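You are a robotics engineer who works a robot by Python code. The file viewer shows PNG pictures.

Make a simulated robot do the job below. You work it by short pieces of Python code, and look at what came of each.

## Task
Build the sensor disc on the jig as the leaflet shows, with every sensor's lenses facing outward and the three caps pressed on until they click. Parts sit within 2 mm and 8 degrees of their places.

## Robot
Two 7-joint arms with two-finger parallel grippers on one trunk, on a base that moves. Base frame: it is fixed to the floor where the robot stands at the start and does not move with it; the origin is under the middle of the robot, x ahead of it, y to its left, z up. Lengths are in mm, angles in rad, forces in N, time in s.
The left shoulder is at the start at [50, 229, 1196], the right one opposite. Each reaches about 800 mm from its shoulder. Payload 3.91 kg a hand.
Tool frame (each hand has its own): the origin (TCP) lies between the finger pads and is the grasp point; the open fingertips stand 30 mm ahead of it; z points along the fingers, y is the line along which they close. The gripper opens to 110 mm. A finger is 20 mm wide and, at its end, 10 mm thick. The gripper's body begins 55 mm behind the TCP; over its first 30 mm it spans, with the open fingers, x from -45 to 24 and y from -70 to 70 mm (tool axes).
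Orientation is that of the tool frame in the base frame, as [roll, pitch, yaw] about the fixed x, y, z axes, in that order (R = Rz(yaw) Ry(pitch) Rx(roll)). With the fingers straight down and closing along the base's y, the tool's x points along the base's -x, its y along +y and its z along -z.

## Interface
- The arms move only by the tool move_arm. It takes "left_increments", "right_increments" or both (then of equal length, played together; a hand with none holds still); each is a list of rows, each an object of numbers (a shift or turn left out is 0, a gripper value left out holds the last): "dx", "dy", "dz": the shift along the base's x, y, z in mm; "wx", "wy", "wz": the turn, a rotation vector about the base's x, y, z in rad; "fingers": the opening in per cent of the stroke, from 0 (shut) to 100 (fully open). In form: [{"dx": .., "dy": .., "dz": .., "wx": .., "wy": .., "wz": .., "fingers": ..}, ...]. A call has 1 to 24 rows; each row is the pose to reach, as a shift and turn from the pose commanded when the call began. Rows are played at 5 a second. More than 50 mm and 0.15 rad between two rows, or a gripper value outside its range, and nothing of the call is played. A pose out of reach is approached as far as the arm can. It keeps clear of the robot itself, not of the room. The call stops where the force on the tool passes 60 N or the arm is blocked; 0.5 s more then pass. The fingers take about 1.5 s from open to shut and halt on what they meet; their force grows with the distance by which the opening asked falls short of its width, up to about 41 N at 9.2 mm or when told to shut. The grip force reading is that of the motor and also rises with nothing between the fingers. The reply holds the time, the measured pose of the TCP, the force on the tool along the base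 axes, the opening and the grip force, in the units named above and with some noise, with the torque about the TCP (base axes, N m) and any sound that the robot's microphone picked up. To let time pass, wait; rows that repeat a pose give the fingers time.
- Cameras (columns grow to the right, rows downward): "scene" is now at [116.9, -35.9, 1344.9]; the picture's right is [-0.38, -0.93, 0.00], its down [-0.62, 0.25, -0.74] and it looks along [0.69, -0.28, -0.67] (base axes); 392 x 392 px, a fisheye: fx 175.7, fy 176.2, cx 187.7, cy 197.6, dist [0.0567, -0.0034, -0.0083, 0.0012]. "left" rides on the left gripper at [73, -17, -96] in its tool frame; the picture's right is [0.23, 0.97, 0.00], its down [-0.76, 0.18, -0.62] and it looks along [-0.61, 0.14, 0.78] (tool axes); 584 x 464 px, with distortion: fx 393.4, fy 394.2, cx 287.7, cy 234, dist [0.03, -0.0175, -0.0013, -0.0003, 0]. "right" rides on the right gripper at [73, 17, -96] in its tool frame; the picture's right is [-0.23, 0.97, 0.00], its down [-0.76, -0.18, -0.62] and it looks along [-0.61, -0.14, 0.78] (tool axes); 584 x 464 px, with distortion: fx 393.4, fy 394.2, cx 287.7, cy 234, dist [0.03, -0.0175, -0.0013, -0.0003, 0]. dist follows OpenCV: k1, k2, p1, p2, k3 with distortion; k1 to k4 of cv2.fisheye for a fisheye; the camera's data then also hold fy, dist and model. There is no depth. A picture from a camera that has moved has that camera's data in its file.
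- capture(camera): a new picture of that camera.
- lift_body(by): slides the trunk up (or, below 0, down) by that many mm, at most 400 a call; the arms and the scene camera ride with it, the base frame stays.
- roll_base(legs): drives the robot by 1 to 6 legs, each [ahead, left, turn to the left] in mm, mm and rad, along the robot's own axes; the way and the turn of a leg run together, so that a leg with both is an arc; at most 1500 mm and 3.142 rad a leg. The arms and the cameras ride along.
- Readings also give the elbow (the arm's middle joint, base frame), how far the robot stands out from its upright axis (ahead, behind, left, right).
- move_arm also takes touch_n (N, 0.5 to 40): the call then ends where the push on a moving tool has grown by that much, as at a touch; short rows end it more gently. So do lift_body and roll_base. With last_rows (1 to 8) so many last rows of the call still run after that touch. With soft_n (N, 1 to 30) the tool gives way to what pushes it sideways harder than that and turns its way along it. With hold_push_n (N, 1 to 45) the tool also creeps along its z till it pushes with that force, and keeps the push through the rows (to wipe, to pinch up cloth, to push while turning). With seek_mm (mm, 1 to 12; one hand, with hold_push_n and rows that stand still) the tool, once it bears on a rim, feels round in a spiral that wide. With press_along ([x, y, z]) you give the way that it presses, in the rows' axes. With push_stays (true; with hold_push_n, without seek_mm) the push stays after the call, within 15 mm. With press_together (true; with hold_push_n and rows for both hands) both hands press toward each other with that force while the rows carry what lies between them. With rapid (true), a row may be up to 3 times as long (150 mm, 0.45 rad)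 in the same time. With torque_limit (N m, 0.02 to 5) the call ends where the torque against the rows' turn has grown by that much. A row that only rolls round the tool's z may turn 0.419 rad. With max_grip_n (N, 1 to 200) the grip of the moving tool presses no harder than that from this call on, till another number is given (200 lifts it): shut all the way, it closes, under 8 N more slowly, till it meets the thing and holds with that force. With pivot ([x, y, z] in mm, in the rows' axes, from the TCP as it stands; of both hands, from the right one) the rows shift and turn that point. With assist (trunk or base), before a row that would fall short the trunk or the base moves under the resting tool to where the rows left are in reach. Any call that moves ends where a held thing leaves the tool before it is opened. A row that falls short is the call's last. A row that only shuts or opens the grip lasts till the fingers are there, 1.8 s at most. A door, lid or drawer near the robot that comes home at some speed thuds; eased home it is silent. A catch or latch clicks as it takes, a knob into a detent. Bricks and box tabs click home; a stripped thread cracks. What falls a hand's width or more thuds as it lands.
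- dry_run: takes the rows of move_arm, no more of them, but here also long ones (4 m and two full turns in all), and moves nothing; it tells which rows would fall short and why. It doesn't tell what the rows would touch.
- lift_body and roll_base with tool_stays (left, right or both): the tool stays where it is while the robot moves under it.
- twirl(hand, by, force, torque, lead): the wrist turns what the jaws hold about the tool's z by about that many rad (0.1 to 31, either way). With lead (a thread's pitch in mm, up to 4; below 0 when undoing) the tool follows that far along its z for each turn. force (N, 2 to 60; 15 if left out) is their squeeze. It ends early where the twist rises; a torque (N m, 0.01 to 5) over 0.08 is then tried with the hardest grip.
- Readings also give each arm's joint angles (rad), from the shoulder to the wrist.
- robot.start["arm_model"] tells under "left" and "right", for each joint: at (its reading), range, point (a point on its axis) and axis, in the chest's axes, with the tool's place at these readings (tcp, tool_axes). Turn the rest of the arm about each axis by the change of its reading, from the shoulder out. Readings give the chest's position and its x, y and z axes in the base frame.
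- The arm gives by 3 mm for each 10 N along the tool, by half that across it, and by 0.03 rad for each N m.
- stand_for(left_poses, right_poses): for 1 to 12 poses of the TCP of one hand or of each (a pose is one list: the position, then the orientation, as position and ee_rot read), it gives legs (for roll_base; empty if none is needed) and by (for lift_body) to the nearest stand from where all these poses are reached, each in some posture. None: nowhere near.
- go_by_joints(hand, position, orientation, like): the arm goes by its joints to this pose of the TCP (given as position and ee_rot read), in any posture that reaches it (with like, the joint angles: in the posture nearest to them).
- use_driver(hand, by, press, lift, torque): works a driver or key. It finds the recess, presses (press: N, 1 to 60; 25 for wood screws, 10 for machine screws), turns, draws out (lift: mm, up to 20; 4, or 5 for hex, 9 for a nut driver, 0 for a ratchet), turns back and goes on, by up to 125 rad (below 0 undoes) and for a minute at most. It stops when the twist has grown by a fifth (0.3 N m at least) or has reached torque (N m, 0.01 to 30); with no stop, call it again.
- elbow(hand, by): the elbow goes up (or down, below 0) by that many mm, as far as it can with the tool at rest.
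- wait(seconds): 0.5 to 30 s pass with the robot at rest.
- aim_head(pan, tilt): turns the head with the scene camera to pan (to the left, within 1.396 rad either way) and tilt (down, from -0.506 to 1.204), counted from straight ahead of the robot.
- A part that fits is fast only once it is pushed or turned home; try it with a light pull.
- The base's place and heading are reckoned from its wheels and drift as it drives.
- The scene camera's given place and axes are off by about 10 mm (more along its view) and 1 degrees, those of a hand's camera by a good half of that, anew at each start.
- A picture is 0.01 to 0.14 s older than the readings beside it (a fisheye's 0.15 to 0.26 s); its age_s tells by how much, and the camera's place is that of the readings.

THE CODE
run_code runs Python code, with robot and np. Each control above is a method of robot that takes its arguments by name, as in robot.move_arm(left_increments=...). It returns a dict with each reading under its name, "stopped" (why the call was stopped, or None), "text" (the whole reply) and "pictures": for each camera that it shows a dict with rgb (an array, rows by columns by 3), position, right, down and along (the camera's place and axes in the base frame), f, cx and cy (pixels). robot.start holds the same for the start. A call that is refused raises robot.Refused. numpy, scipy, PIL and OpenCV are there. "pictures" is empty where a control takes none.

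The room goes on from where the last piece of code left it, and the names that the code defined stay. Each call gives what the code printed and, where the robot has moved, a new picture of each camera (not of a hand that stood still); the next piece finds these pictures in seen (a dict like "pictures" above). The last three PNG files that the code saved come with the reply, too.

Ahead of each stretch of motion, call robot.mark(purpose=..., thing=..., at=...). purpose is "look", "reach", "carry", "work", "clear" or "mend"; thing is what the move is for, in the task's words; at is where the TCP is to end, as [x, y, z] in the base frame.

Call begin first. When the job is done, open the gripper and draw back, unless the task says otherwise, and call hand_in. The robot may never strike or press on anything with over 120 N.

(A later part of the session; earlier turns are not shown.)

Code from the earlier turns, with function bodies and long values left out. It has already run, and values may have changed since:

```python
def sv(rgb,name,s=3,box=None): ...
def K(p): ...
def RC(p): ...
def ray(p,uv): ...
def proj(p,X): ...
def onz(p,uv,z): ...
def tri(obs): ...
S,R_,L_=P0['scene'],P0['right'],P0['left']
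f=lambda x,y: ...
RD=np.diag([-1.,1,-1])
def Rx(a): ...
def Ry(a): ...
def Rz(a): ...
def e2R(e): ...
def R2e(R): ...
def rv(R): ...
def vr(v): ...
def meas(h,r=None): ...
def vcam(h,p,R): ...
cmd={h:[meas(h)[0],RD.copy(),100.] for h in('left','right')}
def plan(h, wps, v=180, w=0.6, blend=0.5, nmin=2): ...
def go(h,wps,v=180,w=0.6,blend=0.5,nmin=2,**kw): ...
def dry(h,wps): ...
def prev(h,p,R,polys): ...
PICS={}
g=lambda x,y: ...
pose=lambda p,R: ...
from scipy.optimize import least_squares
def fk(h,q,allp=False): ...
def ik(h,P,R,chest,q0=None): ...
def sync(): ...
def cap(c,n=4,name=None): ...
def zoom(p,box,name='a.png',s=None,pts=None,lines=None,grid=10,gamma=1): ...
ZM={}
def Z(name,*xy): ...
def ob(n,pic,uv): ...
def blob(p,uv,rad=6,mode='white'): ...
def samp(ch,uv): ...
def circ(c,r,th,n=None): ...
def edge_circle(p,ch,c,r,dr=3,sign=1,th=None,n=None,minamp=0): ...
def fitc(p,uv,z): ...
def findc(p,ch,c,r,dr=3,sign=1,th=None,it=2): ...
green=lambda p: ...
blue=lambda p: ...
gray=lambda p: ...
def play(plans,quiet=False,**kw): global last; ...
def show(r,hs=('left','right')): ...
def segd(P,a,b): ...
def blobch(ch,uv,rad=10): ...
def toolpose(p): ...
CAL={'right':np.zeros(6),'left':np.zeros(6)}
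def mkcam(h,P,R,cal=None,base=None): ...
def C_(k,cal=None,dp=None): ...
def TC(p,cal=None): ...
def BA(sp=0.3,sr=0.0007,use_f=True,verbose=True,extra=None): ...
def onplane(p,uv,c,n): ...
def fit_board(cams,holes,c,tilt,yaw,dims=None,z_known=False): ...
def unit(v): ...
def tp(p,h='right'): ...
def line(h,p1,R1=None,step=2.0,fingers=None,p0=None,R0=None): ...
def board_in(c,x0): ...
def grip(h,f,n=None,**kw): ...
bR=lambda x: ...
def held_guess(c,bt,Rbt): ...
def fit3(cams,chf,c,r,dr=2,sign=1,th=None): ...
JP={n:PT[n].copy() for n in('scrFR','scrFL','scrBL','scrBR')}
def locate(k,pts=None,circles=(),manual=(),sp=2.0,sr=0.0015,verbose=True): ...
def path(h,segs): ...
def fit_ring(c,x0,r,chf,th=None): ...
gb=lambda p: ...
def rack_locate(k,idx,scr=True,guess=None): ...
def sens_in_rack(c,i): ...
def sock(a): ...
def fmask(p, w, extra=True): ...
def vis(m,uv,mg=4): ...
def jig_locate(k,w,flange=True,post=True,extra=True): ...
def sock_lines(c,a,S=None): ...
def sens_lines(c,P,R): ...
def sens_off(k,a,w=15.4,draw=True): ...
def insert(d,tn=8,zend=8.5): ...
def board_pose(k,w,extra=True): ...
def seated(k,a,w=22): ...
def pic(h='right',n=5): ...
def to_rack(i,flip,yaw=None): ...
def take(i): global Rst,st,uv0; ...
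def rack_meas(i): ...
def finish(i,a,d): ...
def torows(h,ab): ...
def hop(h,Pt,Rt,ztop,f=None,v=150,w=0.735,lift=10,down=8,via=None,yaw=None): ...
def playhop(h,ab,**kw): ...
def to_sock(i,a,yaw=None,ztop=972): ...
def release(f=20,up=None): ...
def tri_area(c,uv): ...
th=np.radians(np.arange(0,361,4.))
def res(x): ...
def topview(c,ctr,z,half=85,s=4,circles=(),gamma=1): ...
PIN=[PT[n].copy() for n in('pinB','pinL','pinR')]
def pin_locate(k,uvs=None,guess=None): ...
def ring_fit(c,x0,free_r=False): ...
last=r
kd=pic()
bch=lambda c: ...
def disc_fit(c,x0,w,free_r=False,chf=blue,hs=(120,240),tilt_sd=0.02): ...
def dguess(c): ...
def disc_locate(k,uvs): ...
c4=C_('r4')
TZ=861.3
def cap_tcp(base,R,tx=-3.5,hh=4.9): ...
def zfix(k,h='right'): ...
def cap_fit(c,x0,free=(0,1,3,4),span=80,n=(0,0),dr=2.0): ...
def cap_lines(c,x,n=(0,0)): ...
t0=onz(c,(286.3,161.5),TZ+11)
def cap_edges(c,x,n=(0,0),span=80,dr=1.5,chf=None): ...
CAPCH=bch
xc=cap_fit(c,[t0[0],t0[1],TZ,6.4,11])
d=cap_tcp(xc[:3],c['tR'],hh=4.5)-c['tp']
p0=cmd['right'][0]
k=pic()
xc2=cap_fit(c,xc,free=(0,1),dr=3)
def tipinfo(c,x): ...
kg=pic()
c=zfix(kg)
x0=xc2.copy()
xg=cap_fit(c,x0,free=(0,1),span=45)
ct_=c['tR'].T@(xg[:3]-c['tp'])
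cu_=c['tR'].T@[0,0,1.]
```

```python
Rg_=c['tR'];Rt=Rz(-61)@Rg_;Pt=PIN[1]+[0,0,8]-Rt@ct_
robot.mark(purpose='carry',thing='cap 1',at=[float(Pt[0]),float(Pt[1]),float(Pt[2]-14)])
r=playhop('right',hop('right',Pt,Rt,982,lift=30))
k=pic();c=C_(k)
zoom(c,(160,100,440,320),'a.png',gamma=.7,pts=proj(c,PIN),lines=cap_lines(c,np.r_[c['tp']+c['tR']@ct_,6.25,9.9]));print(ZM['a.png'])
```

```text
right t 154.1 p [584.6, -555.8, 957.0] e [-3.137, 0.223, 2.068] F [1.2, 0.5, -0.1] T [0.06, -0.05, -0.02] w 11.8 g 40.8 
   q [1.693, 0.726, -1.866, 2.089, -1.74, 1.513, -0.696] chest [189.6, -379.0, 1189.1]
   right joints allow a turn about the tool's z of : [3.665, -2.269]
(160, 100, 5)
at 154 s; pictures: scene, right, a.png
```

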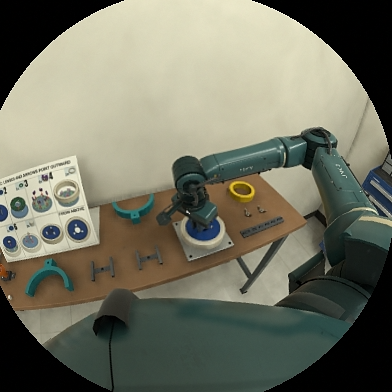

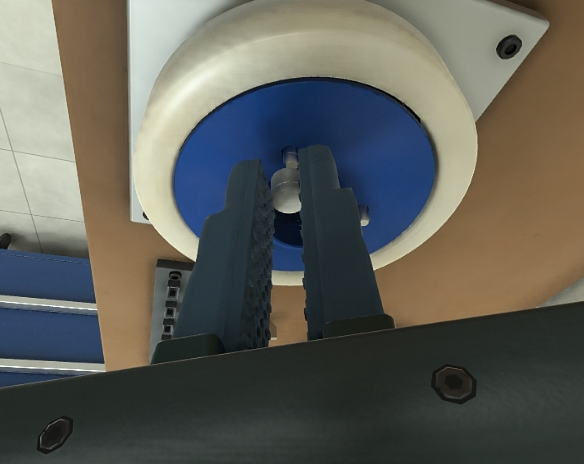

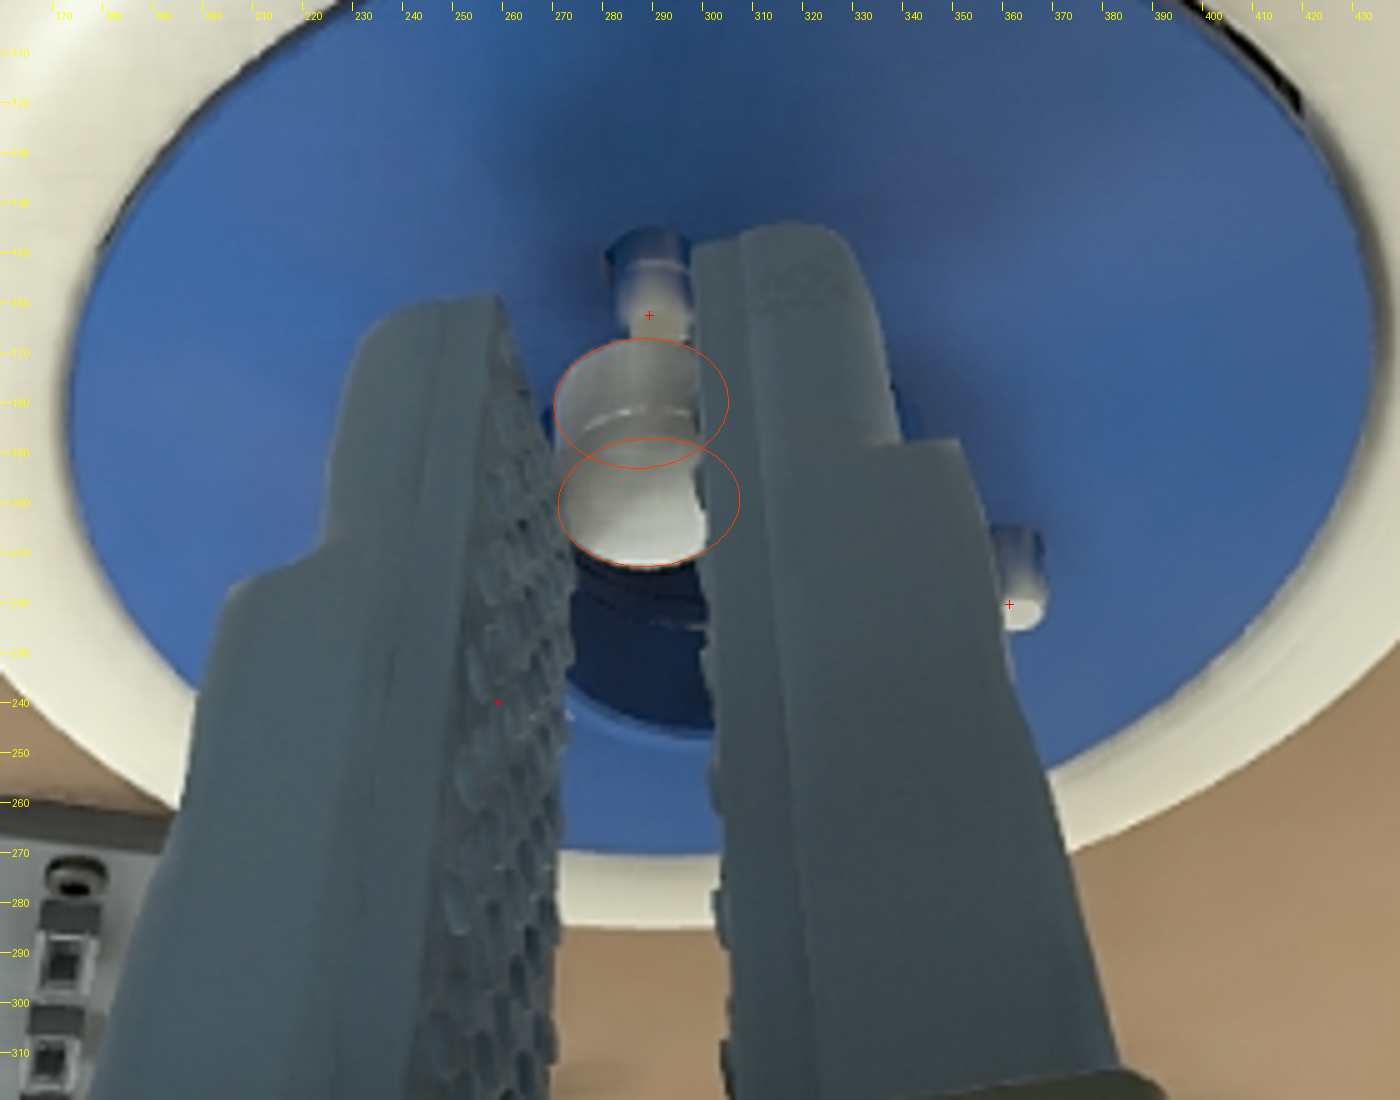

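```python
DC=np.array([603.85,-587.7,911.0,54.7])
def top_locate(k,man,scr=(),w=11.8):
    c=C_(k,None,np.zeros(6));m=fmask(PICS[k],w)
    t_=np.array([t for t in np.arange(0,360,8.) if vis(m,proj(c,circ(DC[:3],DC[3],np.radians([t]))),4)])
    return locate(k,list(scr),[(DC,blue,1,t_)],manual=man)
A=(160,100,5)
c=top_locate(k,[]);print(c['tp']+c['tR']@ct_-PIN[1])
c=top_locate(k,[(PIN[1],Z(A,658,324)),(PIN[0],Z(A,1020,614))],['scrBL']);d=c['tp']+c['tR']@ct_-PIN[1];print(d,Rz(119).T@d,np.degrees(c['tR']@cu_)[:2],c['tp'])
zoom(c,(260,130,380,235),'a.png',gamma=.8,lines=[proj(c,circ(X,2.05,th)) for X in PIN])
```

```text
locate r60 [-1.25  0.83  0.42] [-0.61  0.16 -0.01] px res [] circ [(28, 0.06)]
[-1.7  -1.16  8.08]
locate r60 [-1.18  0.8   0.25] [-1.15  0.55 -0.04] px res [[0.8, 0.0], [-0.4, -0.8], [-1.2, -0.0]] circ [(28, 0.07)]
[-1.63 -1.21  7.92] [-0.27  2.01  7.92] [0.33 0.18] [ 584.61 -556.23  958.08]
at 154 s; pictures: a.png
```

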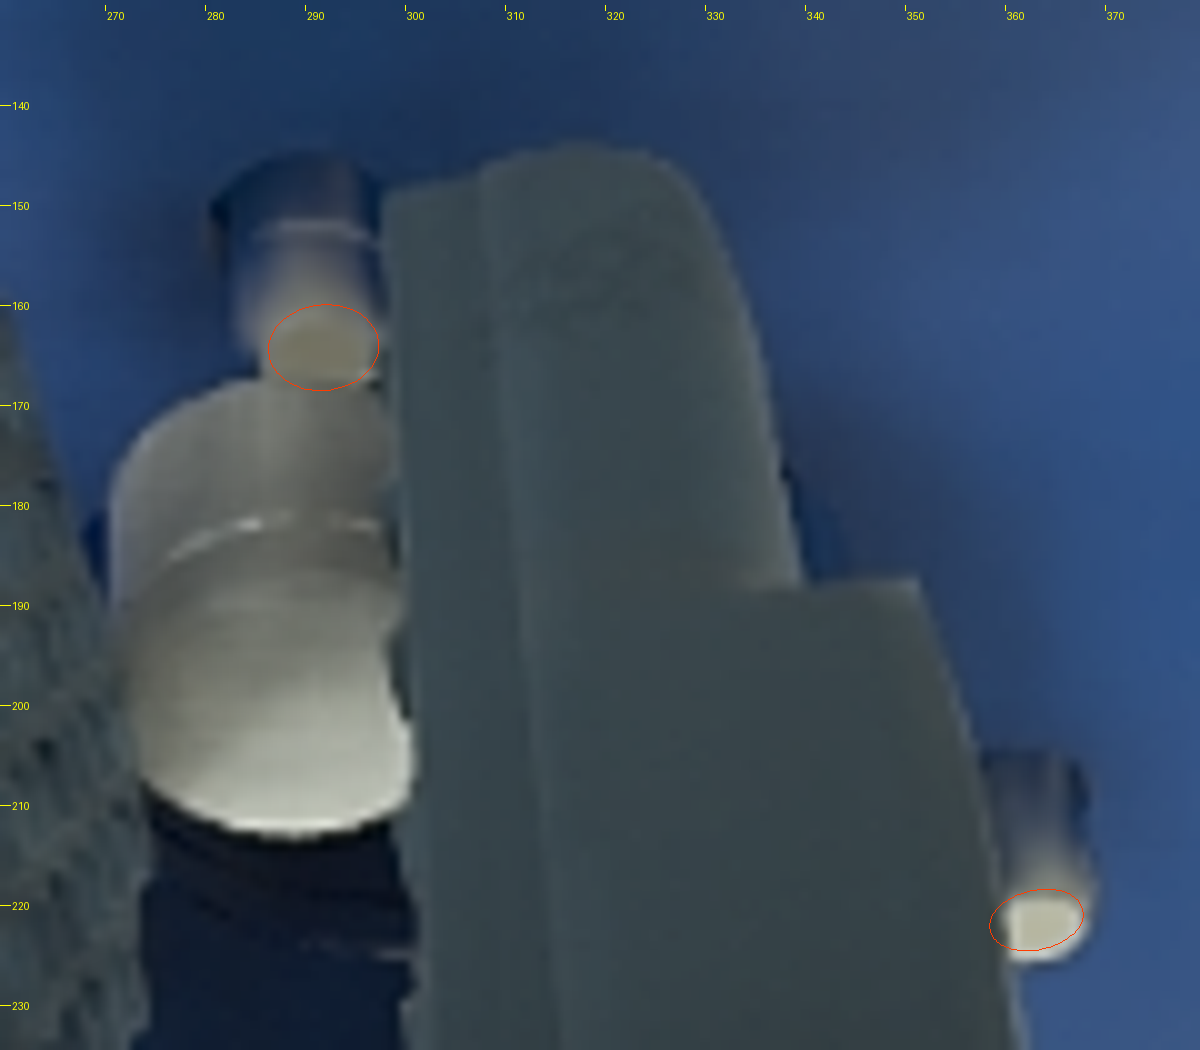

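```python
p0=cmd['right'][0]
r=play({'right':path('right',[(p0+[-d[0]*.85,-d[1]*.85,-3],2),(p0+[-d[0]*.85,-d[1]*.85,-6],3)])},touch_n=4)
k=pic();c=top_locate(k,[]);d=c['tp']+c['tR']@ct_-PIN[1];print(d,Rz(119).T@d,c['tp'])
```

```text
right t 155.2 p [587.0, -553.5, 953.8] e [-3.139, 0.223, 2.068] F [-0.3, 0.3, 0.4] T [0.01, 0.0, 0.01] w 11.8 g 41.2 
   q [1.681, 0.716, -1.871, 2.08, -1.752, 1.504, -0.691] chest [189.6, -378.9, 1189.1]
   right joints allow a turn about the tool's z of : [3.665, -2.269]
locate r61 [-1.31  0.03  0.88] [-0.64  0.27 -0.02] px res [] circ [(28, 0.06)]
[-0.5   1.4   2.48] [ 1.47 -0.24  2.48] [ 585.66 -553.71  952.66]
at 155 s; pictures: scene, right
```

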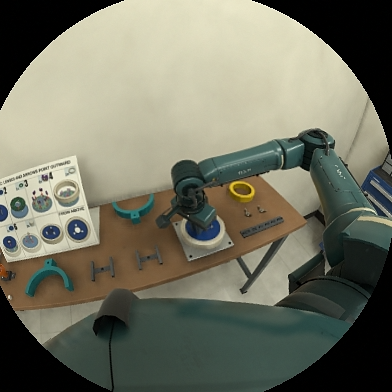

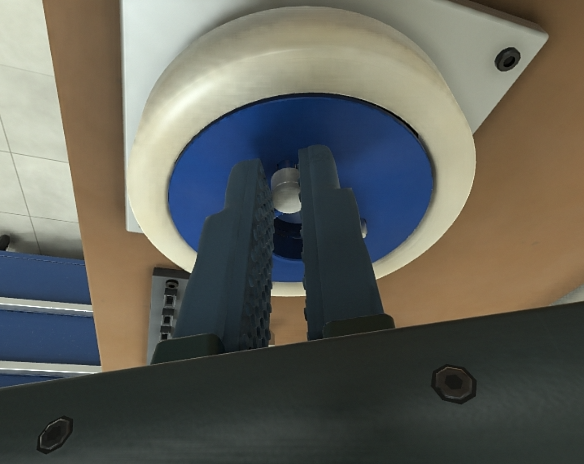

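```python
p0=cmd['right'][0]
r=play({'right':path('right',[(p0+[0.35,-1.0,-1],1),(p0+[0.35,-1.0,-10.5],1.2)])},touch_n=5)
k=pic();c=top_locate(k,[]);d=c['tp']+c['tR']@ct_-PIN[1];print(d,Rz(119).T@d,c['tp'])
zoom(c,(240,130,340,220),'a.png',gamma=.7,lines=cap_lines(c,np.r_[c['tp']+c['tR']@ct_,6.25,9.9]),s=8)
```

```text
right t 157.6 p [586.9, -555.5, 945.1] e [-3.138, 0.223, 2.074] F [-0.3, -0.5, 0.3] T [0.02, 0.02, -0.06] w 11.8 g 40.2 
   q [1.667, 0.717, -1.876, 2.077, -1.768, 1.497, -0.693] chest [189.5, -378.9, 1189.0]
STOP stopped in row 9 (right hand): the force on the tool changed by as much as was asked; the commanded pose now lies on the row's line, as far along as the tool got
   right joints allow a turn about the tool's z of : [3.665, -2.269]
   stopped in row 9 (right hand) : the force on the tool changed by as much as was asked; the commanded pose now lies on the row's line, as far along as the tool got
locate r62 [-1.81  1.14 -0.36] [-0.68  0.18 -0.01] px res [] circ [(28, 0.04)]
[-0.15  0.32 -3.56] [ 0.35 -0.02 -3.56] [ 586.04 -554.75  946.61]
at 158 s; pictures: scene, right, a.png
```

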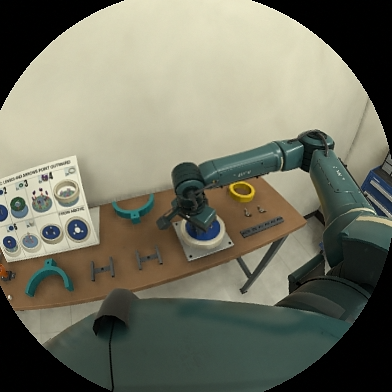

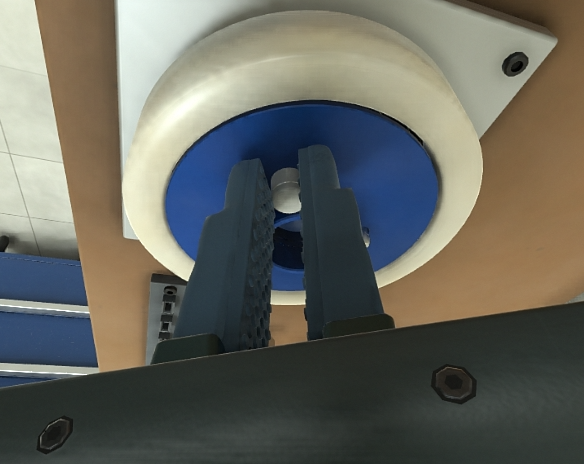

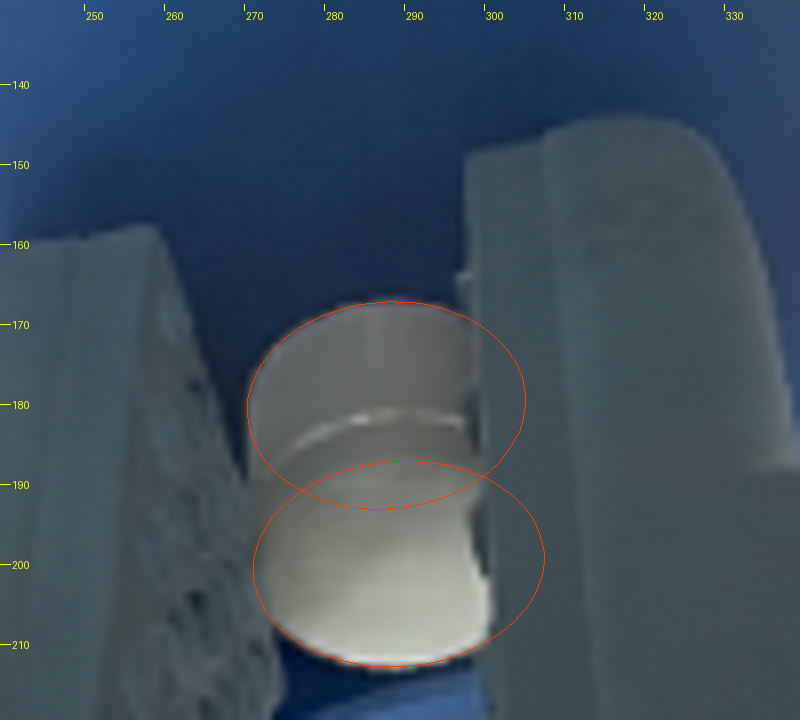

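```python
robot.mark(purpose='work',thing='cap 1',at=[586,-555,943])
p0=cmd['right'][0]
r=play({'right':path('right',[(p0+[0,0,-9],1.5)])},touch_n=38)
k=pic();c=top_locate(k,[]);d=c['tp']+c['tR']@ct_-PIN[1];print(d,Rz(119).T@d,c['tp'])
zoom(c,(240,130,340,220),'a.png',gamma=.7,lines=cap_lines(c,np.r_[c['tp']+c['tR']@ct_,6.25,9.9]),s=8)
```

```text
right t 158.9 p [586.6, -555.0, 944.3] e [-3.141, 0.229, 2.068] F [-2.7, -1.8, 17.4] T [-0.26, -0.01, -0.04] w 11.8 g 41.1 
   q [1.662, 0.71, -1.878, 2.075, -1.778, 1.499, -0.684] chest [189.8, -379.1, 1188.6]
   right joints allow a turn about the tool's z of : [3.84, -2.269]
   heard : snap
locate r63 [0.24 1.67 0.24] [-0.02  0.2   0.02] px res [] circ [(27, 0.05)]
[-0.38  0.57 -4.91] [ 0.68  0.05 -4.91] [ 585.65 -554.31  945.18]
at 159 s; pictures: scene, a.png
```

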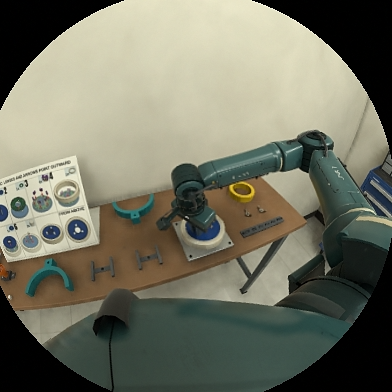

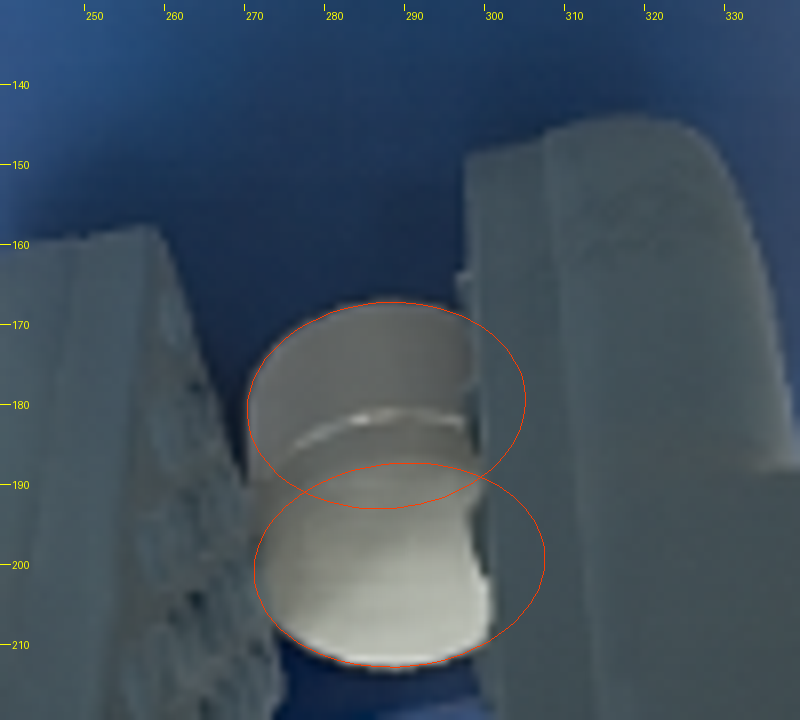

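```python
kp=k;p0=cmd['right'][0]
ab=path('right',[(p0+[0,0,6],3),(p0+[0,0,8.8],1.4)]);r=play({'right':ab+[ab[-1]]})
k=pic();c=top_locate(k,[]);d=c['tp']+c['tR']@ct_-PIN[1];print(d,Rz(119).T@d,c['tp'])
print('screw px',blob(PICS[kp],(515,64),20,'dark'),blob(PICS[k],(515,64),20,'dark'))
```

```text
right t 160.1 p [588.6, -556.4, 946.4] e [-3.137, 0.22, 2.073] F [-1.1, 1.0, -2.4] T [0.08, 0.04, -0.03] w 11.8 g 40.9 
   q [1.665, 0.719, -1.873, 2.073, -1.766, 1.497, -0.696] chest [191.1, -378.4, 1188.7]
   right joints allow a turn about the tool's z of : [3.665, -2.269]
locate r64 [-2.76  2.55 -1.04] [-0.43 -1.28 -0.01] px res [] circ [(27, 0.12)]
[-0.49  0.99 -4.25] [ 1.1  -0.05 -4.25] [ 585.74 -554.15  945.95]
screw px [515.59  64.97] [514.24  63.55]
at 160 s; pictures: scene
```

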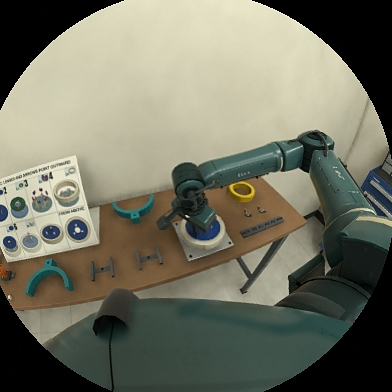

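```python
robot.mark(purpose='clear',thing='cap 1',at=[500,-880,1090])
p=cmd['right'][0]+[0,0,-1];R=cmd['right'][1]
r=play({'right':[(p,R,18)]})
k=pic();c=top_locate(k,[],w=19.8);CAPCH=lambda c:c['rgb'][...,0].astype(float)
x1=cap_fit(c,np.r_[PIN[1][:2],912.5,6.25,9.9],free=(2,),span=60)
p0=cmd['right'][0]
ab=path('right',[(p0+[0,0,5],5),(p0+[0,0,18],13)]);sv_=cmd['right'][:];cmd['right'][0]=p0+[0,0,18]
ab+=plan('right',[(p0+[-5,-15,55],None),([500,-880,1090],Rz(-61)@RD)],v=200);cmd['right']=sv_
r=play({'right':ab})
# left camera: mount from its finger corners
FCL=np.array([Z((90,95,11),684,215),Z((90,95,11),680,765),Z((410,165,11),462,160),Z((410,165,11),208,603)])
def res(x):
    t=TC(PICS['l1'],x);fw=9.85;y=55.85
    return np.r_[(proj(t,[[fw,-y,30],[-fw,-y,30],[fw,y,30],[-fw,y,30]])-FCL).ravel()/0.5,x[3:]/0.008,x[:3]/6]
s=least_squares(res,np.zeros(6),x_scale=[1,1,1,.003,.003,.003]);print(s.x[:3],np.degrees(s.x[3:]),s.fun[:8]);CAL['left']=s.x
cl=C_('l1');cf=C_('leaf1')
print('cap A',onz(cl,(401.5,136.5),TZ+10),'cap B',onz(cl,(419.5,317),TZ+8),onz(cf,(541,116),TZ+10))
print('leaflet bl',onz(cl,(391,257),TZ+3),onz(cf,(524,54),TZ+3),'br',onz(cl,(25,182),TZ+3),onz(C_(kd),(340,287),TZ+3))
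print('wall',onz(cf,[(500,141),(583,156)],TZ),'plate corner',onz(cf,(543,95),TZ+10))
```

```text
right t 161.0 p [586.5, -555.4, 945.1] e [3.139, 0.228, 2.069] F [-0.2, -0.6, -1.0] T [0.01, 0.01, -0.03] w 19.7 g 0.1 
   q [1.663, 0.717, -1.874, 2.08, -1.777, 1.497, -0.686] chest [190.9, -378.3, 1188.8]
   right joints allow a turn about the tool's z of : [3.665, -2.269]
locate r65 [-2.19  0.91  0.75] [-0.81  0.22 -0.02] px res [] circ [(26, 0.08)]
cap [ 591.27 -564.45  912.08    6.25    9.9 ] 16 18 0.122 tool [-3.66  0.6  35.76]
right t 164.1 p [500.6, -879.0, 1090.9] e [3.141, -0.005, 2.074] F [-0.4, -0.2, 0.5] T [-0.01, 0.0, -0.02] w 19.7 g 0.1 
   q [2.007, 1.707, -1.651, 1.897, -1.506, 1.923, -1.868] chest [191.0, -378.2, 1188.3]
   right joints allow a turn about the tool's z of : [4.887, -1.047]
[-1.55 -5.26 -5.01] [ 0.17 -0.2   0.02] [ 0.31 -0.24 -0.3   0.35  0.03 -0.34 -0.11  0.28]
cap A [545.05 122.63 871.3 ] cap B [792.11 256.32 869.3 ] [795.32 250.45 871.3 ]
leaflet bl [699.62 177.05 864.3 ] [701.28 166.47 864.3 ] br [ 689.26 -246.15  864.3 ] [ 685.77 -244.73  864.3 ]
wall [[892.61 254.06 861.3 ]
 [898.07 387.8  861.3 ]] plate corner [752.93 223.31 871.3 ]
at 164 s; pictures: scene, right
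```

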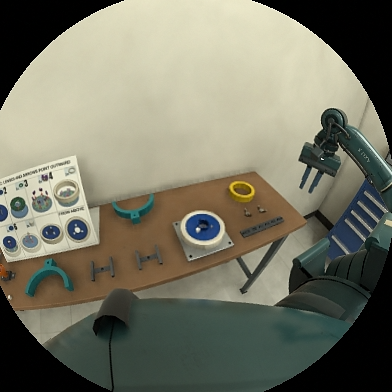

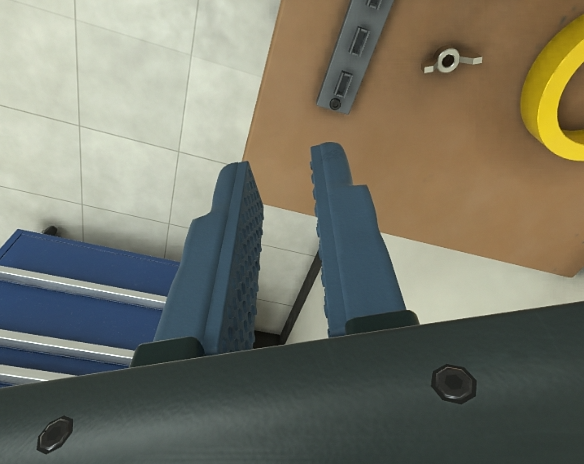

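```python
L_['cam']='left';PICS['l0']=L_;c0=C_('l0')
print('funnel',tri([(cl,(405,240)),(cf,(553,54)),(c0,(402,311))]),'capA',tri([(cl,(401.5,136.5)),(c0,(399,236.5))]))
print('funnel r',np.linalg.norm(np.subtract(*onz(cl,[(384,240),(426,238)],925)))/2)
n_=Rz(-1)@[0,1,0];print('leaflet top left',onplane(cf,(583-(80+214/3.5),463-(150+30/3.5)),np.array([701,167,864.]),n_),'top right',onplane(cf,(583-(80+1350/3.5),463-(150+208/3.5)),np.array([688,-248,864.]),n_))
for h in('left',): cmd[h][0],cmd[h][1]=meas(h)
ql=np.array(last['left_joint angles']);ch=np.array(last['chest position']);print(ql,cmd['left'][0])
q,e=ik('left',np.array([541,122,894]),Rz(20)@RD,ch,[1.7,1.4,-1.8,2,-1.6,1.3,-2.6]);print('A',q,e)
for b,yw in(([200,-255],-35),([190,-265],-32)):
    for n,P,ps,j7 in(('pin0',[635,-588,945],179,1.5),('pin240',[588,-614.5,945],239,2.5),('B',[793,251,894],270,1.3),('mid',[590,-100,1000],225,1),('mid2',[610,260,1010],265,1)):
        q,e=ik('left',Rz(-yw)@(np.array(P)-[*b,0]),Rz(ps-yw)@RD,np.array([0,0,1190]),[1.7,0.6,-1.8,1.2,-1.6,1.3,j7]);print(n,q,round(e,1),Rz(yw)@fk('left',q,True)[2][3]+[*b,1190])
sv(np.rot90(PICS['l1']['rgb'],2),'a.png',2.5)
```

```text
funnel (array([636.7 , 153.34, 911.61]), [3.01, 1.32, 2.44]) capA (array([545.5 , 119.76, 872.09]), [2.59, 2.59])
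funnel r 20.6371666494231
leaflet top left [[ 847.63  164.44 1124.49]] top right [[ 830.53 -250.49 1125.53]]
[ 2.74  1.58 -2.24  2.2  -1.26  1.97 -2.45] [ 479.6    1.  1128.7]
A [ 1.58  1.57 -1.92  1.77 -1.64  1.24 -2.58] 0.00024614312202609674
pin0 [ 1.55 -0.01 -1.75  0.95 -1.48  1.41  1.55] 0.0 [ 613.63 -291.53 1180.89]
pin240 [ 1.55 -0.12 -1.75  0.92 -1.48  1.42  2.68] 0.0 [ 590.37 -317.12 1179.64]
B [ 1.59  1.75 -2.    0.99 -1.34  1.23  1.38] 0.0 [ 517.67  178.31 1180.77]
mid [ 2.05  1.83 -1.99  2.51 -1.59  1.7   2.1 ] 7.7 [ 504.11  182.89 1153.8 ]
mid2 [ 1.54  2.44 -1.54  1.72 -1.55  1.58  1.38] 0.0 [ 313.63  208.9  1196.88]
pin0 [ 1.55 -0.06 -1.75  0.89 -1.48  1.42  1.48] 0.0 [ 594.61 -293.18 1178.68]
pin240 [ 1.54 -0.17 -1.75  0.87 -1.48  1.42  2.62] 0.0 [ 572.83 -317.23 1177.84]
B [ 1.54  1.61 -2.01  0.87 -1.25  1.22  1.33] 0.0 [ 522.19  163.6  1181.37]
mid [ 1.71  1.75 -1.7   2.48 -1.58  1.6   2.08] 0.0 [ 487.93  182.8  1182.39]
mid2 [ 1.57  2.32 -1.54  1.67 -1.57  1.6   1.39] 0.0 [ 313.43  210.74 1191.12]
at 164 s; pictures: a.png
```

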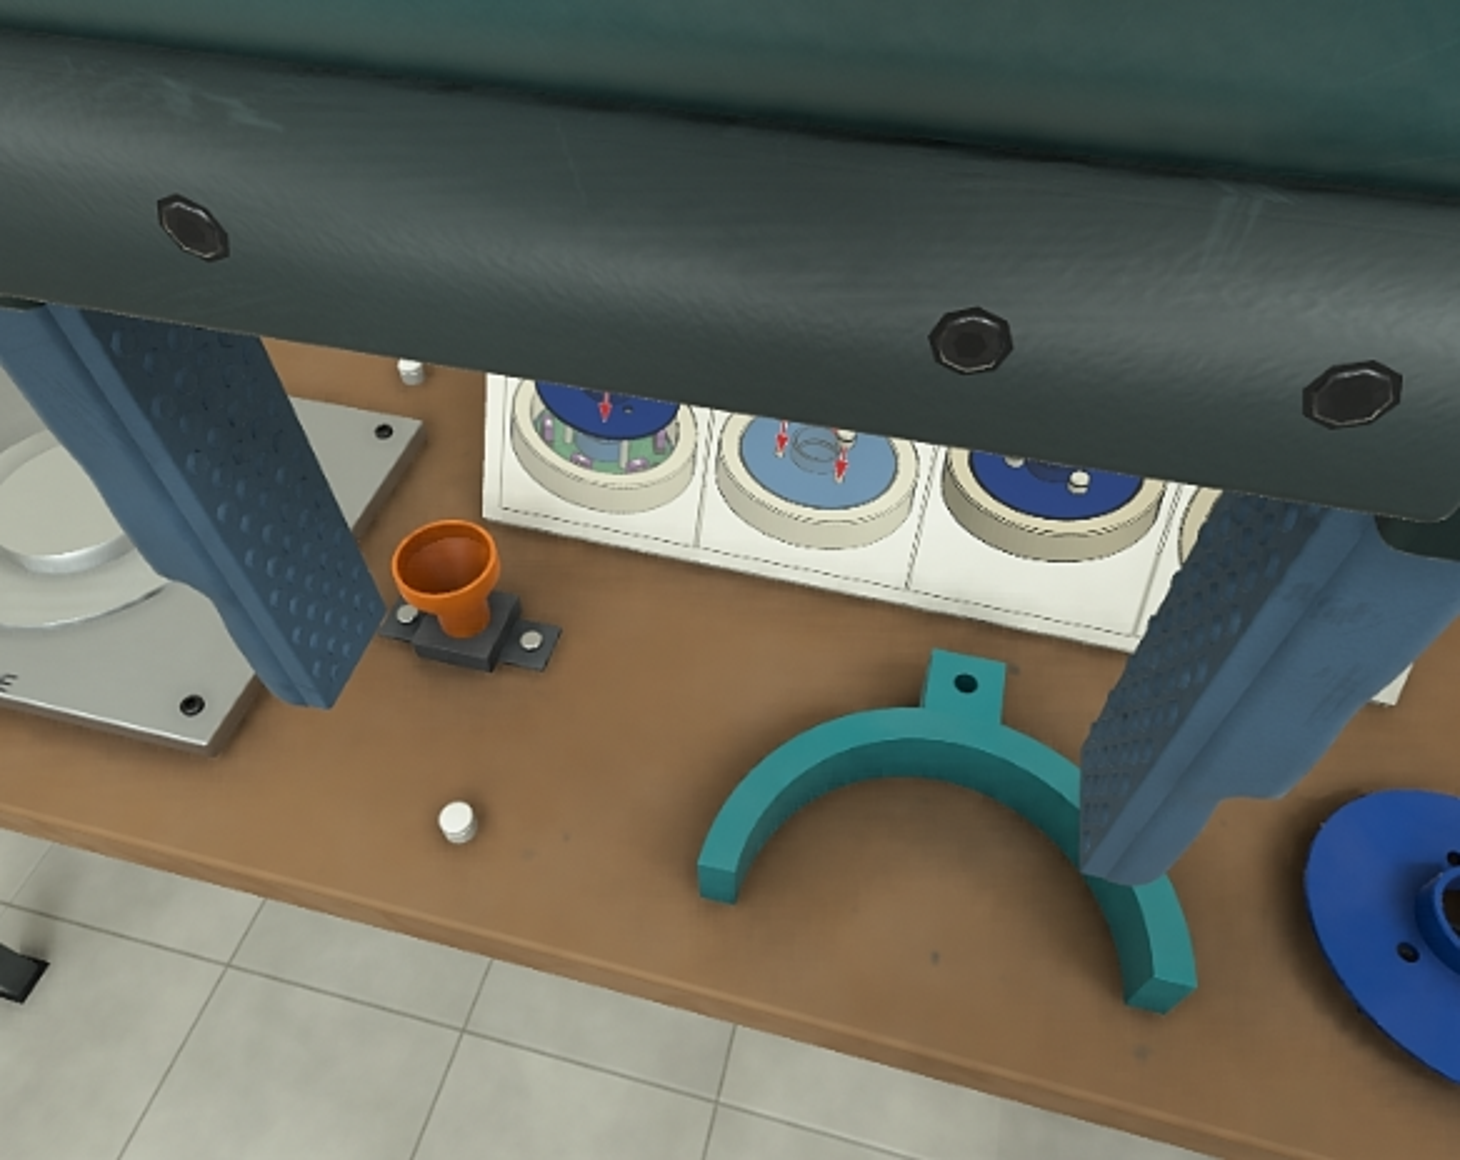

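```python
robot.mark(purpose='reach',thing='cap 2',at=[793,259,894])
r=robot.roll_base(legs=[[65,198,0]]);last=r;show(r);sync();print(r['robot x, y, heading'])
k=pic('left');c=C_(k);kl2=k
print(proj(c,[[545,122,TZ+10],[793,255,TZ+10]]))
p0=cmd['left'][0]
dry('left',[([600,215,1105],Rz(70)@RD),([650,240,1075],Rz(140)@RD),([705,256,1040],Rz(210)@RD),([770,260,990],Rz(269)@RD),([793,259,950],None),([793,259,894],None)])
```

```text
left t 166.5 p [545.8, 191.4, 1128.4] e [-3.139, -0.001, 3.141] F [0.0, 0.4, 0.0] T [-0.02, 0.01, 0.01] w 110.0 g 0.1 
   q [2.738, 1.581, -2.236, 2.203, -1.262, 1.974, -2.452] chest [255.2, -187.3, 1187.9]
right t 166.5 p [565.1, -689.1, 1091.0] e [3.139, -0.004, 2.074] F [-0.1, 1.0, -0.4] T [0.01, 0.0, 0.05] w 19.7 g 0.0 
   q [2.005, 1.707, -1.651, 1.899, -1.508, 1.92, -1.871] chest [255.2, -187.3, 1187.9]
[253.3, -186.9, -0.0]
[[212.25   7.98]
 [298.68 260.76]]
every row is in reach
at 166 s; pictures: scene, right, left
```

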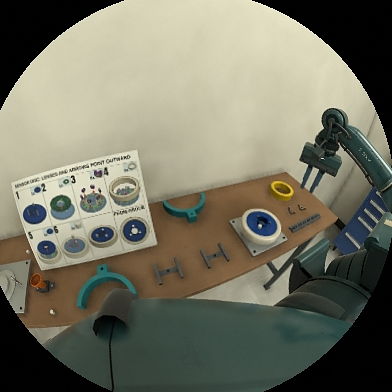

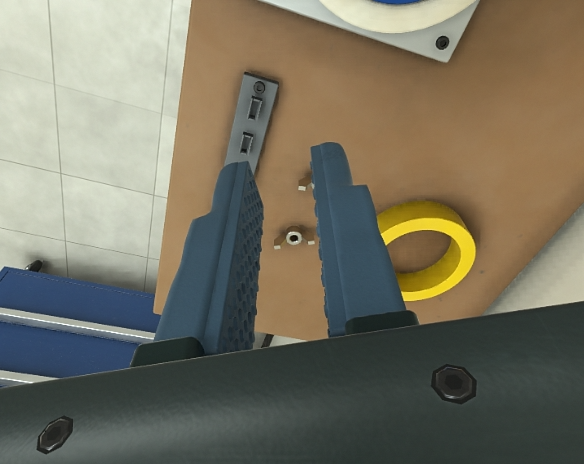

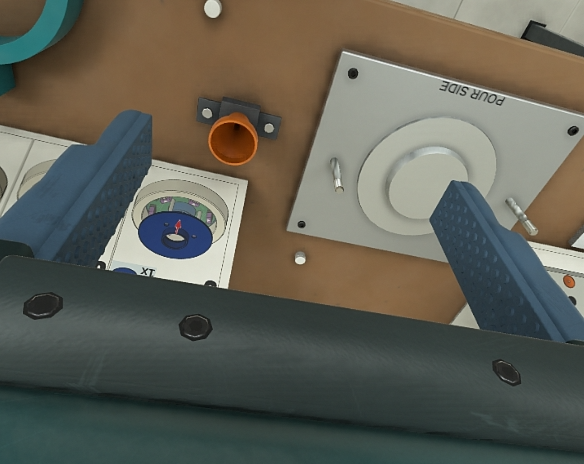

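```python
CAPCH=bch
tB=onz(c,(300,259.5),TZ+10);xB=cap_fit(c,[tB[0],tB[1],TZ,6.25,9.9],free=(0,1),dr=3)
print('leaflet corner',onz(c,(247.5,180.5),TZ+3),'edge',onplane(c,(228,287),np.array([700,170,864.]),unit([-260,4.5,147])),'plate pin',onplane(c,(339.5,190),onz(c,(335,160),TZ+10),np.array([1.,0,0])),'wall',onz(c,(452,321),TZ))
assert abs(xB[0]-793)<8 and abs(xB[1]-255)<8
RB=Rz(269)@RD;Pg=cap_tcp(xB[:3],RB,tx=-4,hh=3);Ph=Pg+[0,0,25];print(Pg)
from scipy.interpolate import PchipInterpolator
p0=cmd['left'][0];W=np.array([p0,[610,222,1102],[690,252,1055],[770,Ph[1],985],Ph+[0,0,14]])
sp=PchipInterpolator([0,.25,.52,.8,1],W);n=21;wt=np.ones(n);wt[[0,-1]]=.35;wt[[1,-2]]=.7;u=np.cumsum(wt)/wt.sum()
wr=np.ones(18);wr[[0,-1]]=.35;wr[[1,-2]]=.7;ur=np.r_[np.cumsum(wr)/wr.sum(),1,1,1]
ab=[(sp(a),Rz(269*b)@RD,20.) for a,b in zip(u,ur)]+[(Ph+[0,0,6],RB,20.),(Ph,RB,20.)]
r=play({'left':ab},rapid=True)
k=pic('left');c=zfix(k,'left');zoom(c,(180,90,400,240),'a.png',gamma=.9,pts=proj(c,[xB[:3],xB[:3]+[0,0,10]]));print(ZM['a.png'])
```

```text
cap [791.89 256.08 861.3    6.25   9.9 ] 21 23 0.227 tool [-245.12   65.49  267.59]
leaflet corner [698.85 174.94 864.3 ] edge [[757.73 174.38 965.97]] plate pin [[650.64 256.25 927.86]] wall [865.06 501.52 861.3 ]
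[791.96 260.08 894.3 ]
left t 171.5 p [791.7, 260.0, 920.7] e [-3.138, 0.003, 1.552] F [-0.2, -0.6, -0.2] T [0.01, -0.03, 0.02] w 21.8 g 0.1 
   q [1.723, 0.913, -2.138, 1.115, -1.271, 1.222, 1.674] chest [254.8, -188.3, 1188.1]
   left joints allow a turn about the tool's z of : [4.712, -1.396]
(180, 90, 6)
at 171 s; pictures: scene, left, a.png
```

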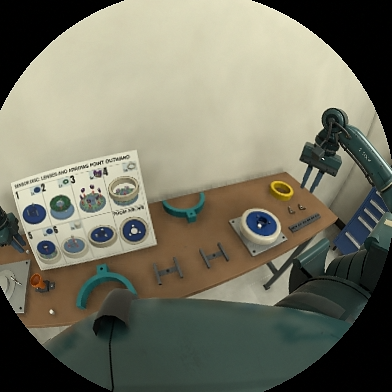

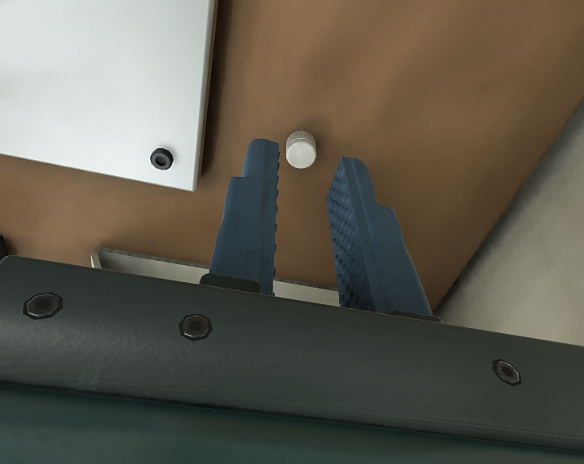

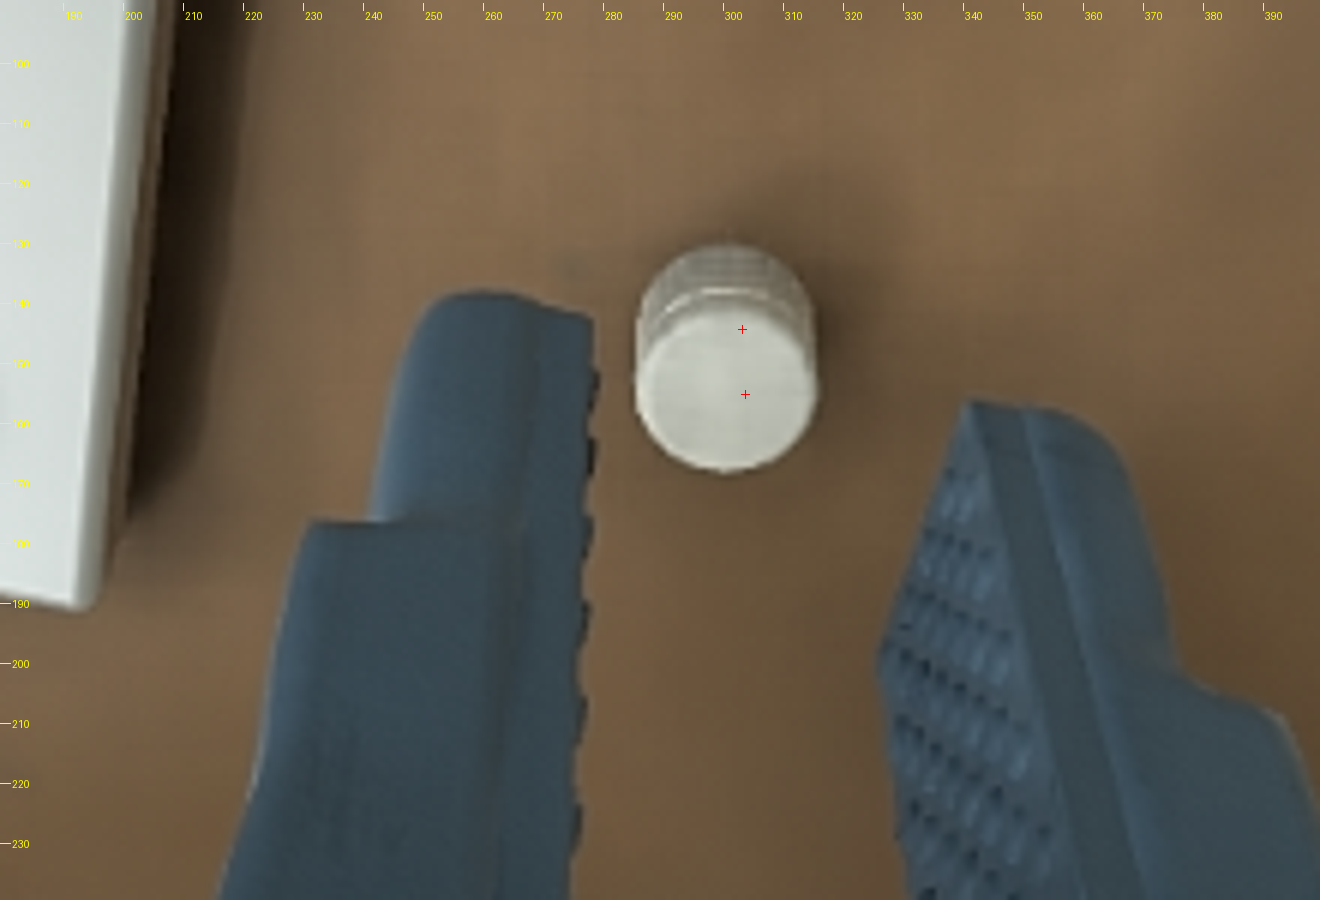

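```python
FCL2=Z((180,90,6),594,316,968,398,876,660)
print(onz(TC(PICS[k]),FCL2,30))
def res(x):
    t=TC(PICS['l1'],x);fw=9.85;y=55.85;y2=10.9+0.84
    return np.r_[(proj(t,[[fw,-y,30],[-fw,-y,30],[fw,y,30],[-fw,y,30]])-FCL).ravel()/0.5,(proj(t,[[fw,-y2,30],[fw,y2,30],[-fw,y2,30]])-FCL2).ravel()/0.4,x[3:]/0.008,x[:3]/6]
s=least_squares(res,CAL['left'],x_scale=[1,1,1,.003,.003,.003]);print(s.x[:3],np.degrees(s.x[3:]),s.fun[:14]);CAL['left']=s.x
def take_cap(k,x0,h='left'):
    global ct_,cu_,Rg_,kg
    c=zfix(k,h);x=cap_fit(c,x0,free=(0,1),dr=3);cap_fit(c,x,free=(0,1,2))
    d=cap_tcp(x[:3],c['tR'],tx=-4,hh=3)-c['tp'];print(d);d[:2]*=0.8;p0=cmd[h][0];assert np.abs(d[:2]).max()<6
    r=play({h:path(h,[(p0+[d[0],d[1],-10],5),(p0+[d[0],d[1],d[2]+4],5),(p0+d,2)])},touch_n=3)
    k=pic(h);c=zfix(k,h);x=cap_fit(c,x,free=(0,1),dr=3);b,s=tipinfo(c,x);cap_fit(c,x,free=(0,1,2))
    assert -6.2<b[0]<-2.5 and abs(b[1])<2.5 and 0.8<s<5
    r=grip(h,0,40)
    kg=pic(h);c=zfix(kg,h);x[:3]-=c['tR'][:,1]*b[1];x=cap_fit(c,x,free=(0,1),span=45);tipinfo(c,x)
    ct_=c['tR'].T@(x[:3]-c['tp']);cu_=c['tR'].T@[0,0,1.];Rg_=c['tR']
    zoom(c,(250,130,350,220),'a.png',lines=cap_lines(c,x),s=8)
take_cap(k,xB)
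```

```text
[[  9.71 -11.6   30.  ]
 [  9.64  11.83  30.  ]
 [-10.01  11.81  30.  ]]
[-1.38 -5.69 -4.8 ] [ 0.06 -0.26 -0.06] [ 0.45  0.17 -0.3   0.74  0.03  0.27 -0.23  0.7  -0.32 -0.43  0.26 -0.68  0.03 -0.32]
cap [790.51 256.1  861.3    6.25   9.9 ] 21 23 0.058 tool [-2.46  0.16 58.78]
cap [790.45 256.31 861.73   6.25   9.9 ] 21 23 0.055 tool [-2.25  0.1  58.35]
[  0.04   1.36 -25.78]
left t 173.4 p [791.3, 262.1, 893.7] e [-3.138, 0.005, 1.552] F [-0.2, -0.8, -0.3] T [-0.04, 0.01, 0.02] w 21.8 g 0.0 
   q [1.67, 0.888, -2.162, 1.075, -1.244, 1.161, 1.651] chest [255.2, -186.5, 1188.2]
   left joints allow a turn about the tool's z of : [4.538, -1.396]
cap [790.59 258.8  861.3    6.25   9.9 ] 21 23 0.058 tool [-4.24 -0.35 32.26]
axis meets tip edge at tool x,y [-4.25 -0.36] height 2.26
cap [790.62 258.68 861.11   6.25   9.9 ] 21 23 0.057 tool [-4.36 -0.31 32.45]
left t 174.2 p [791.3, 262.1, 893.7] e [-3.138, 0.005, 1.552] F [0.1, 0.1, 0.8] T [0.01, 0.02, -0.01] w 11.8 g 40.8 
   q [1.67, 0.888, -2.162, 1.075, -1.244, 1.161, 1.651] chest [255.2, -186.5, 1188.2]
   left_mean force : [-0.02, 0.2, 0.18]
   right_mean force : [-0.1, -0.15, -0.08]
   left joints allow a turn about the tool's z of : [4.538, -1.396]
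cap [790.65 258.83 861.3    6.25   9.9 ] 11 14 0.118 tool [-4.22 -0.3  32.26]
axis meets tip edge at tool x,y [-4.23 -0.31] height 2.26
at 174 s; pictures: scene, left, a.png
```

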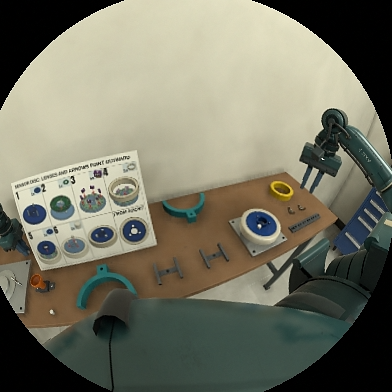

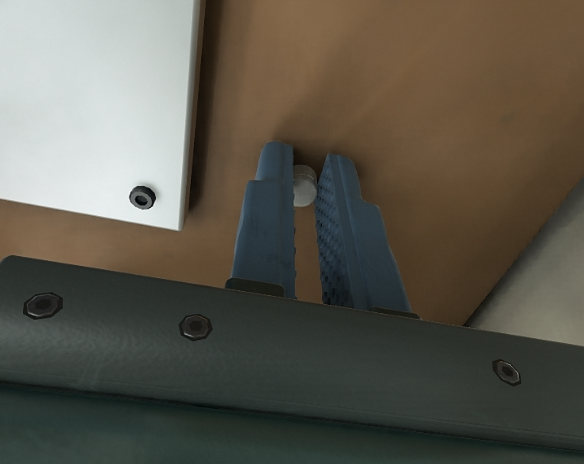

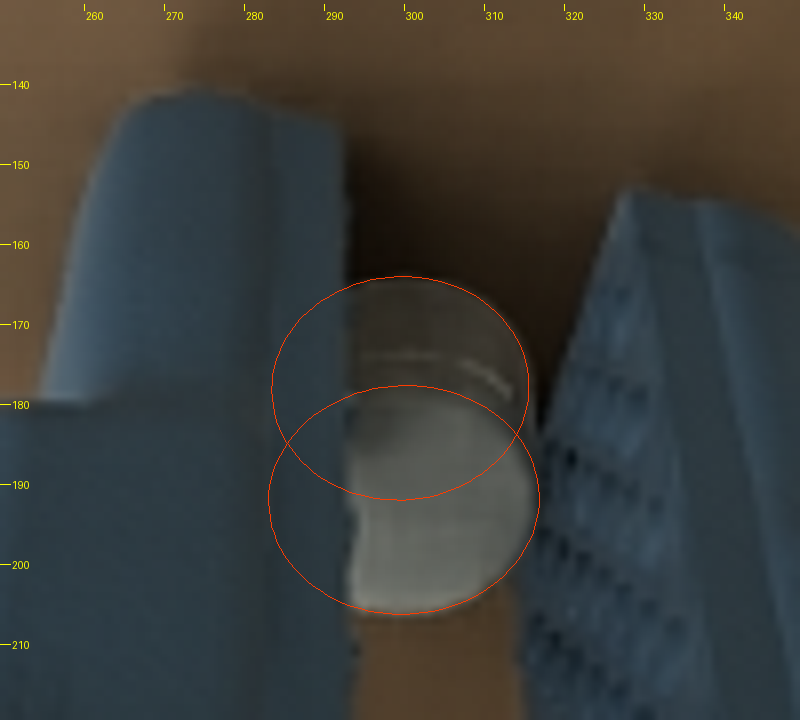

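```python
ct_=np.array([-4.27,0,32.35])
robot.mark(purpose='carry',thing='cap 2',at=[635,-588,944.5])
p0=cmd['left'][0]
ab=path('left',[(p0+[0,0,5],5),(p0+[0,1,20],15)]);sv_=cmd['left'][:];cmd['left'][0]=p0+[0,1,20]
ab+=plan('left',[([775,265,985],None),([680,262,1010],Rz(262)@RD),([615,200,1010],Rz(245)@RD),([610,60,1010],Rz(220)@RD)],v=180,blend=1);cmd['left']=sv_
r=play({'left':ab})
assert not r['stopped'] and r['left_position'][0]<620
r=robot.roll_base(legs=[[-60,-290,0]]);last=r;show(r);sync();print(r['robot x, y, heading'])
s3=cap('scene',4,'s3')
for s_ in(PICS['s2'],s3): print(proj(s_,[JP[n] for n in('scrFL','scrFR','scrBL')]))
zoom(s3,(100,190,220,290),'a.png',pts=proj(s3,[JP[n] for n in JP]),s=8)
```

```text
left t 178.1 p [611.0, 60.4, 1009.6] e [3.139, 0.003, 0.696] F [-0.1, 0.4, 0.2] T [0.01, 0.04, 0.02] w 11.8 g 41.4 
   q [2.016, 1.108, -2.033, 2.225, -1.449, 1.403, 1.759] chest [255.1, -187.3, 1187.5]
   left joints allow a turn about the tool's z of : [4.712, -1.222]
left t 181.3 p [548.4, -218.1, 1009.5] e [3.139, 0.003, 0.696] F [0.5, 0.0, 0.1] T [0.01, -0.04, 0.0] w 11.8 g 40.8 
   q [2.04, 1.101, -2.063, 2.225, -1.443, 1.389, 1.759] chest [192.1, -465.3, 1187.6]
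right t 181.3 p [502.1, -967.4, 1090.5] e [3.139, -0.004, 2.074] F [0.6, -0.3, -1.2] T [-0.01, -0.02, -0.01] w 19.7 g 0.1 
   q [2.004, 1.709, -1.651, 1.899, -1.508, 1.918, -1.871] chest [192.1, -465.3, 1187.6]
[188.3, -463.8, -0.001]
[[190.91 258.11]
 [230.27 243.52]
 [176.11 225.29]]
[[162.75 267.44]
 [206.27 252.62]
 [151.24 231.92]]
at 181 s; pictures: scene, right, left, a.png
```

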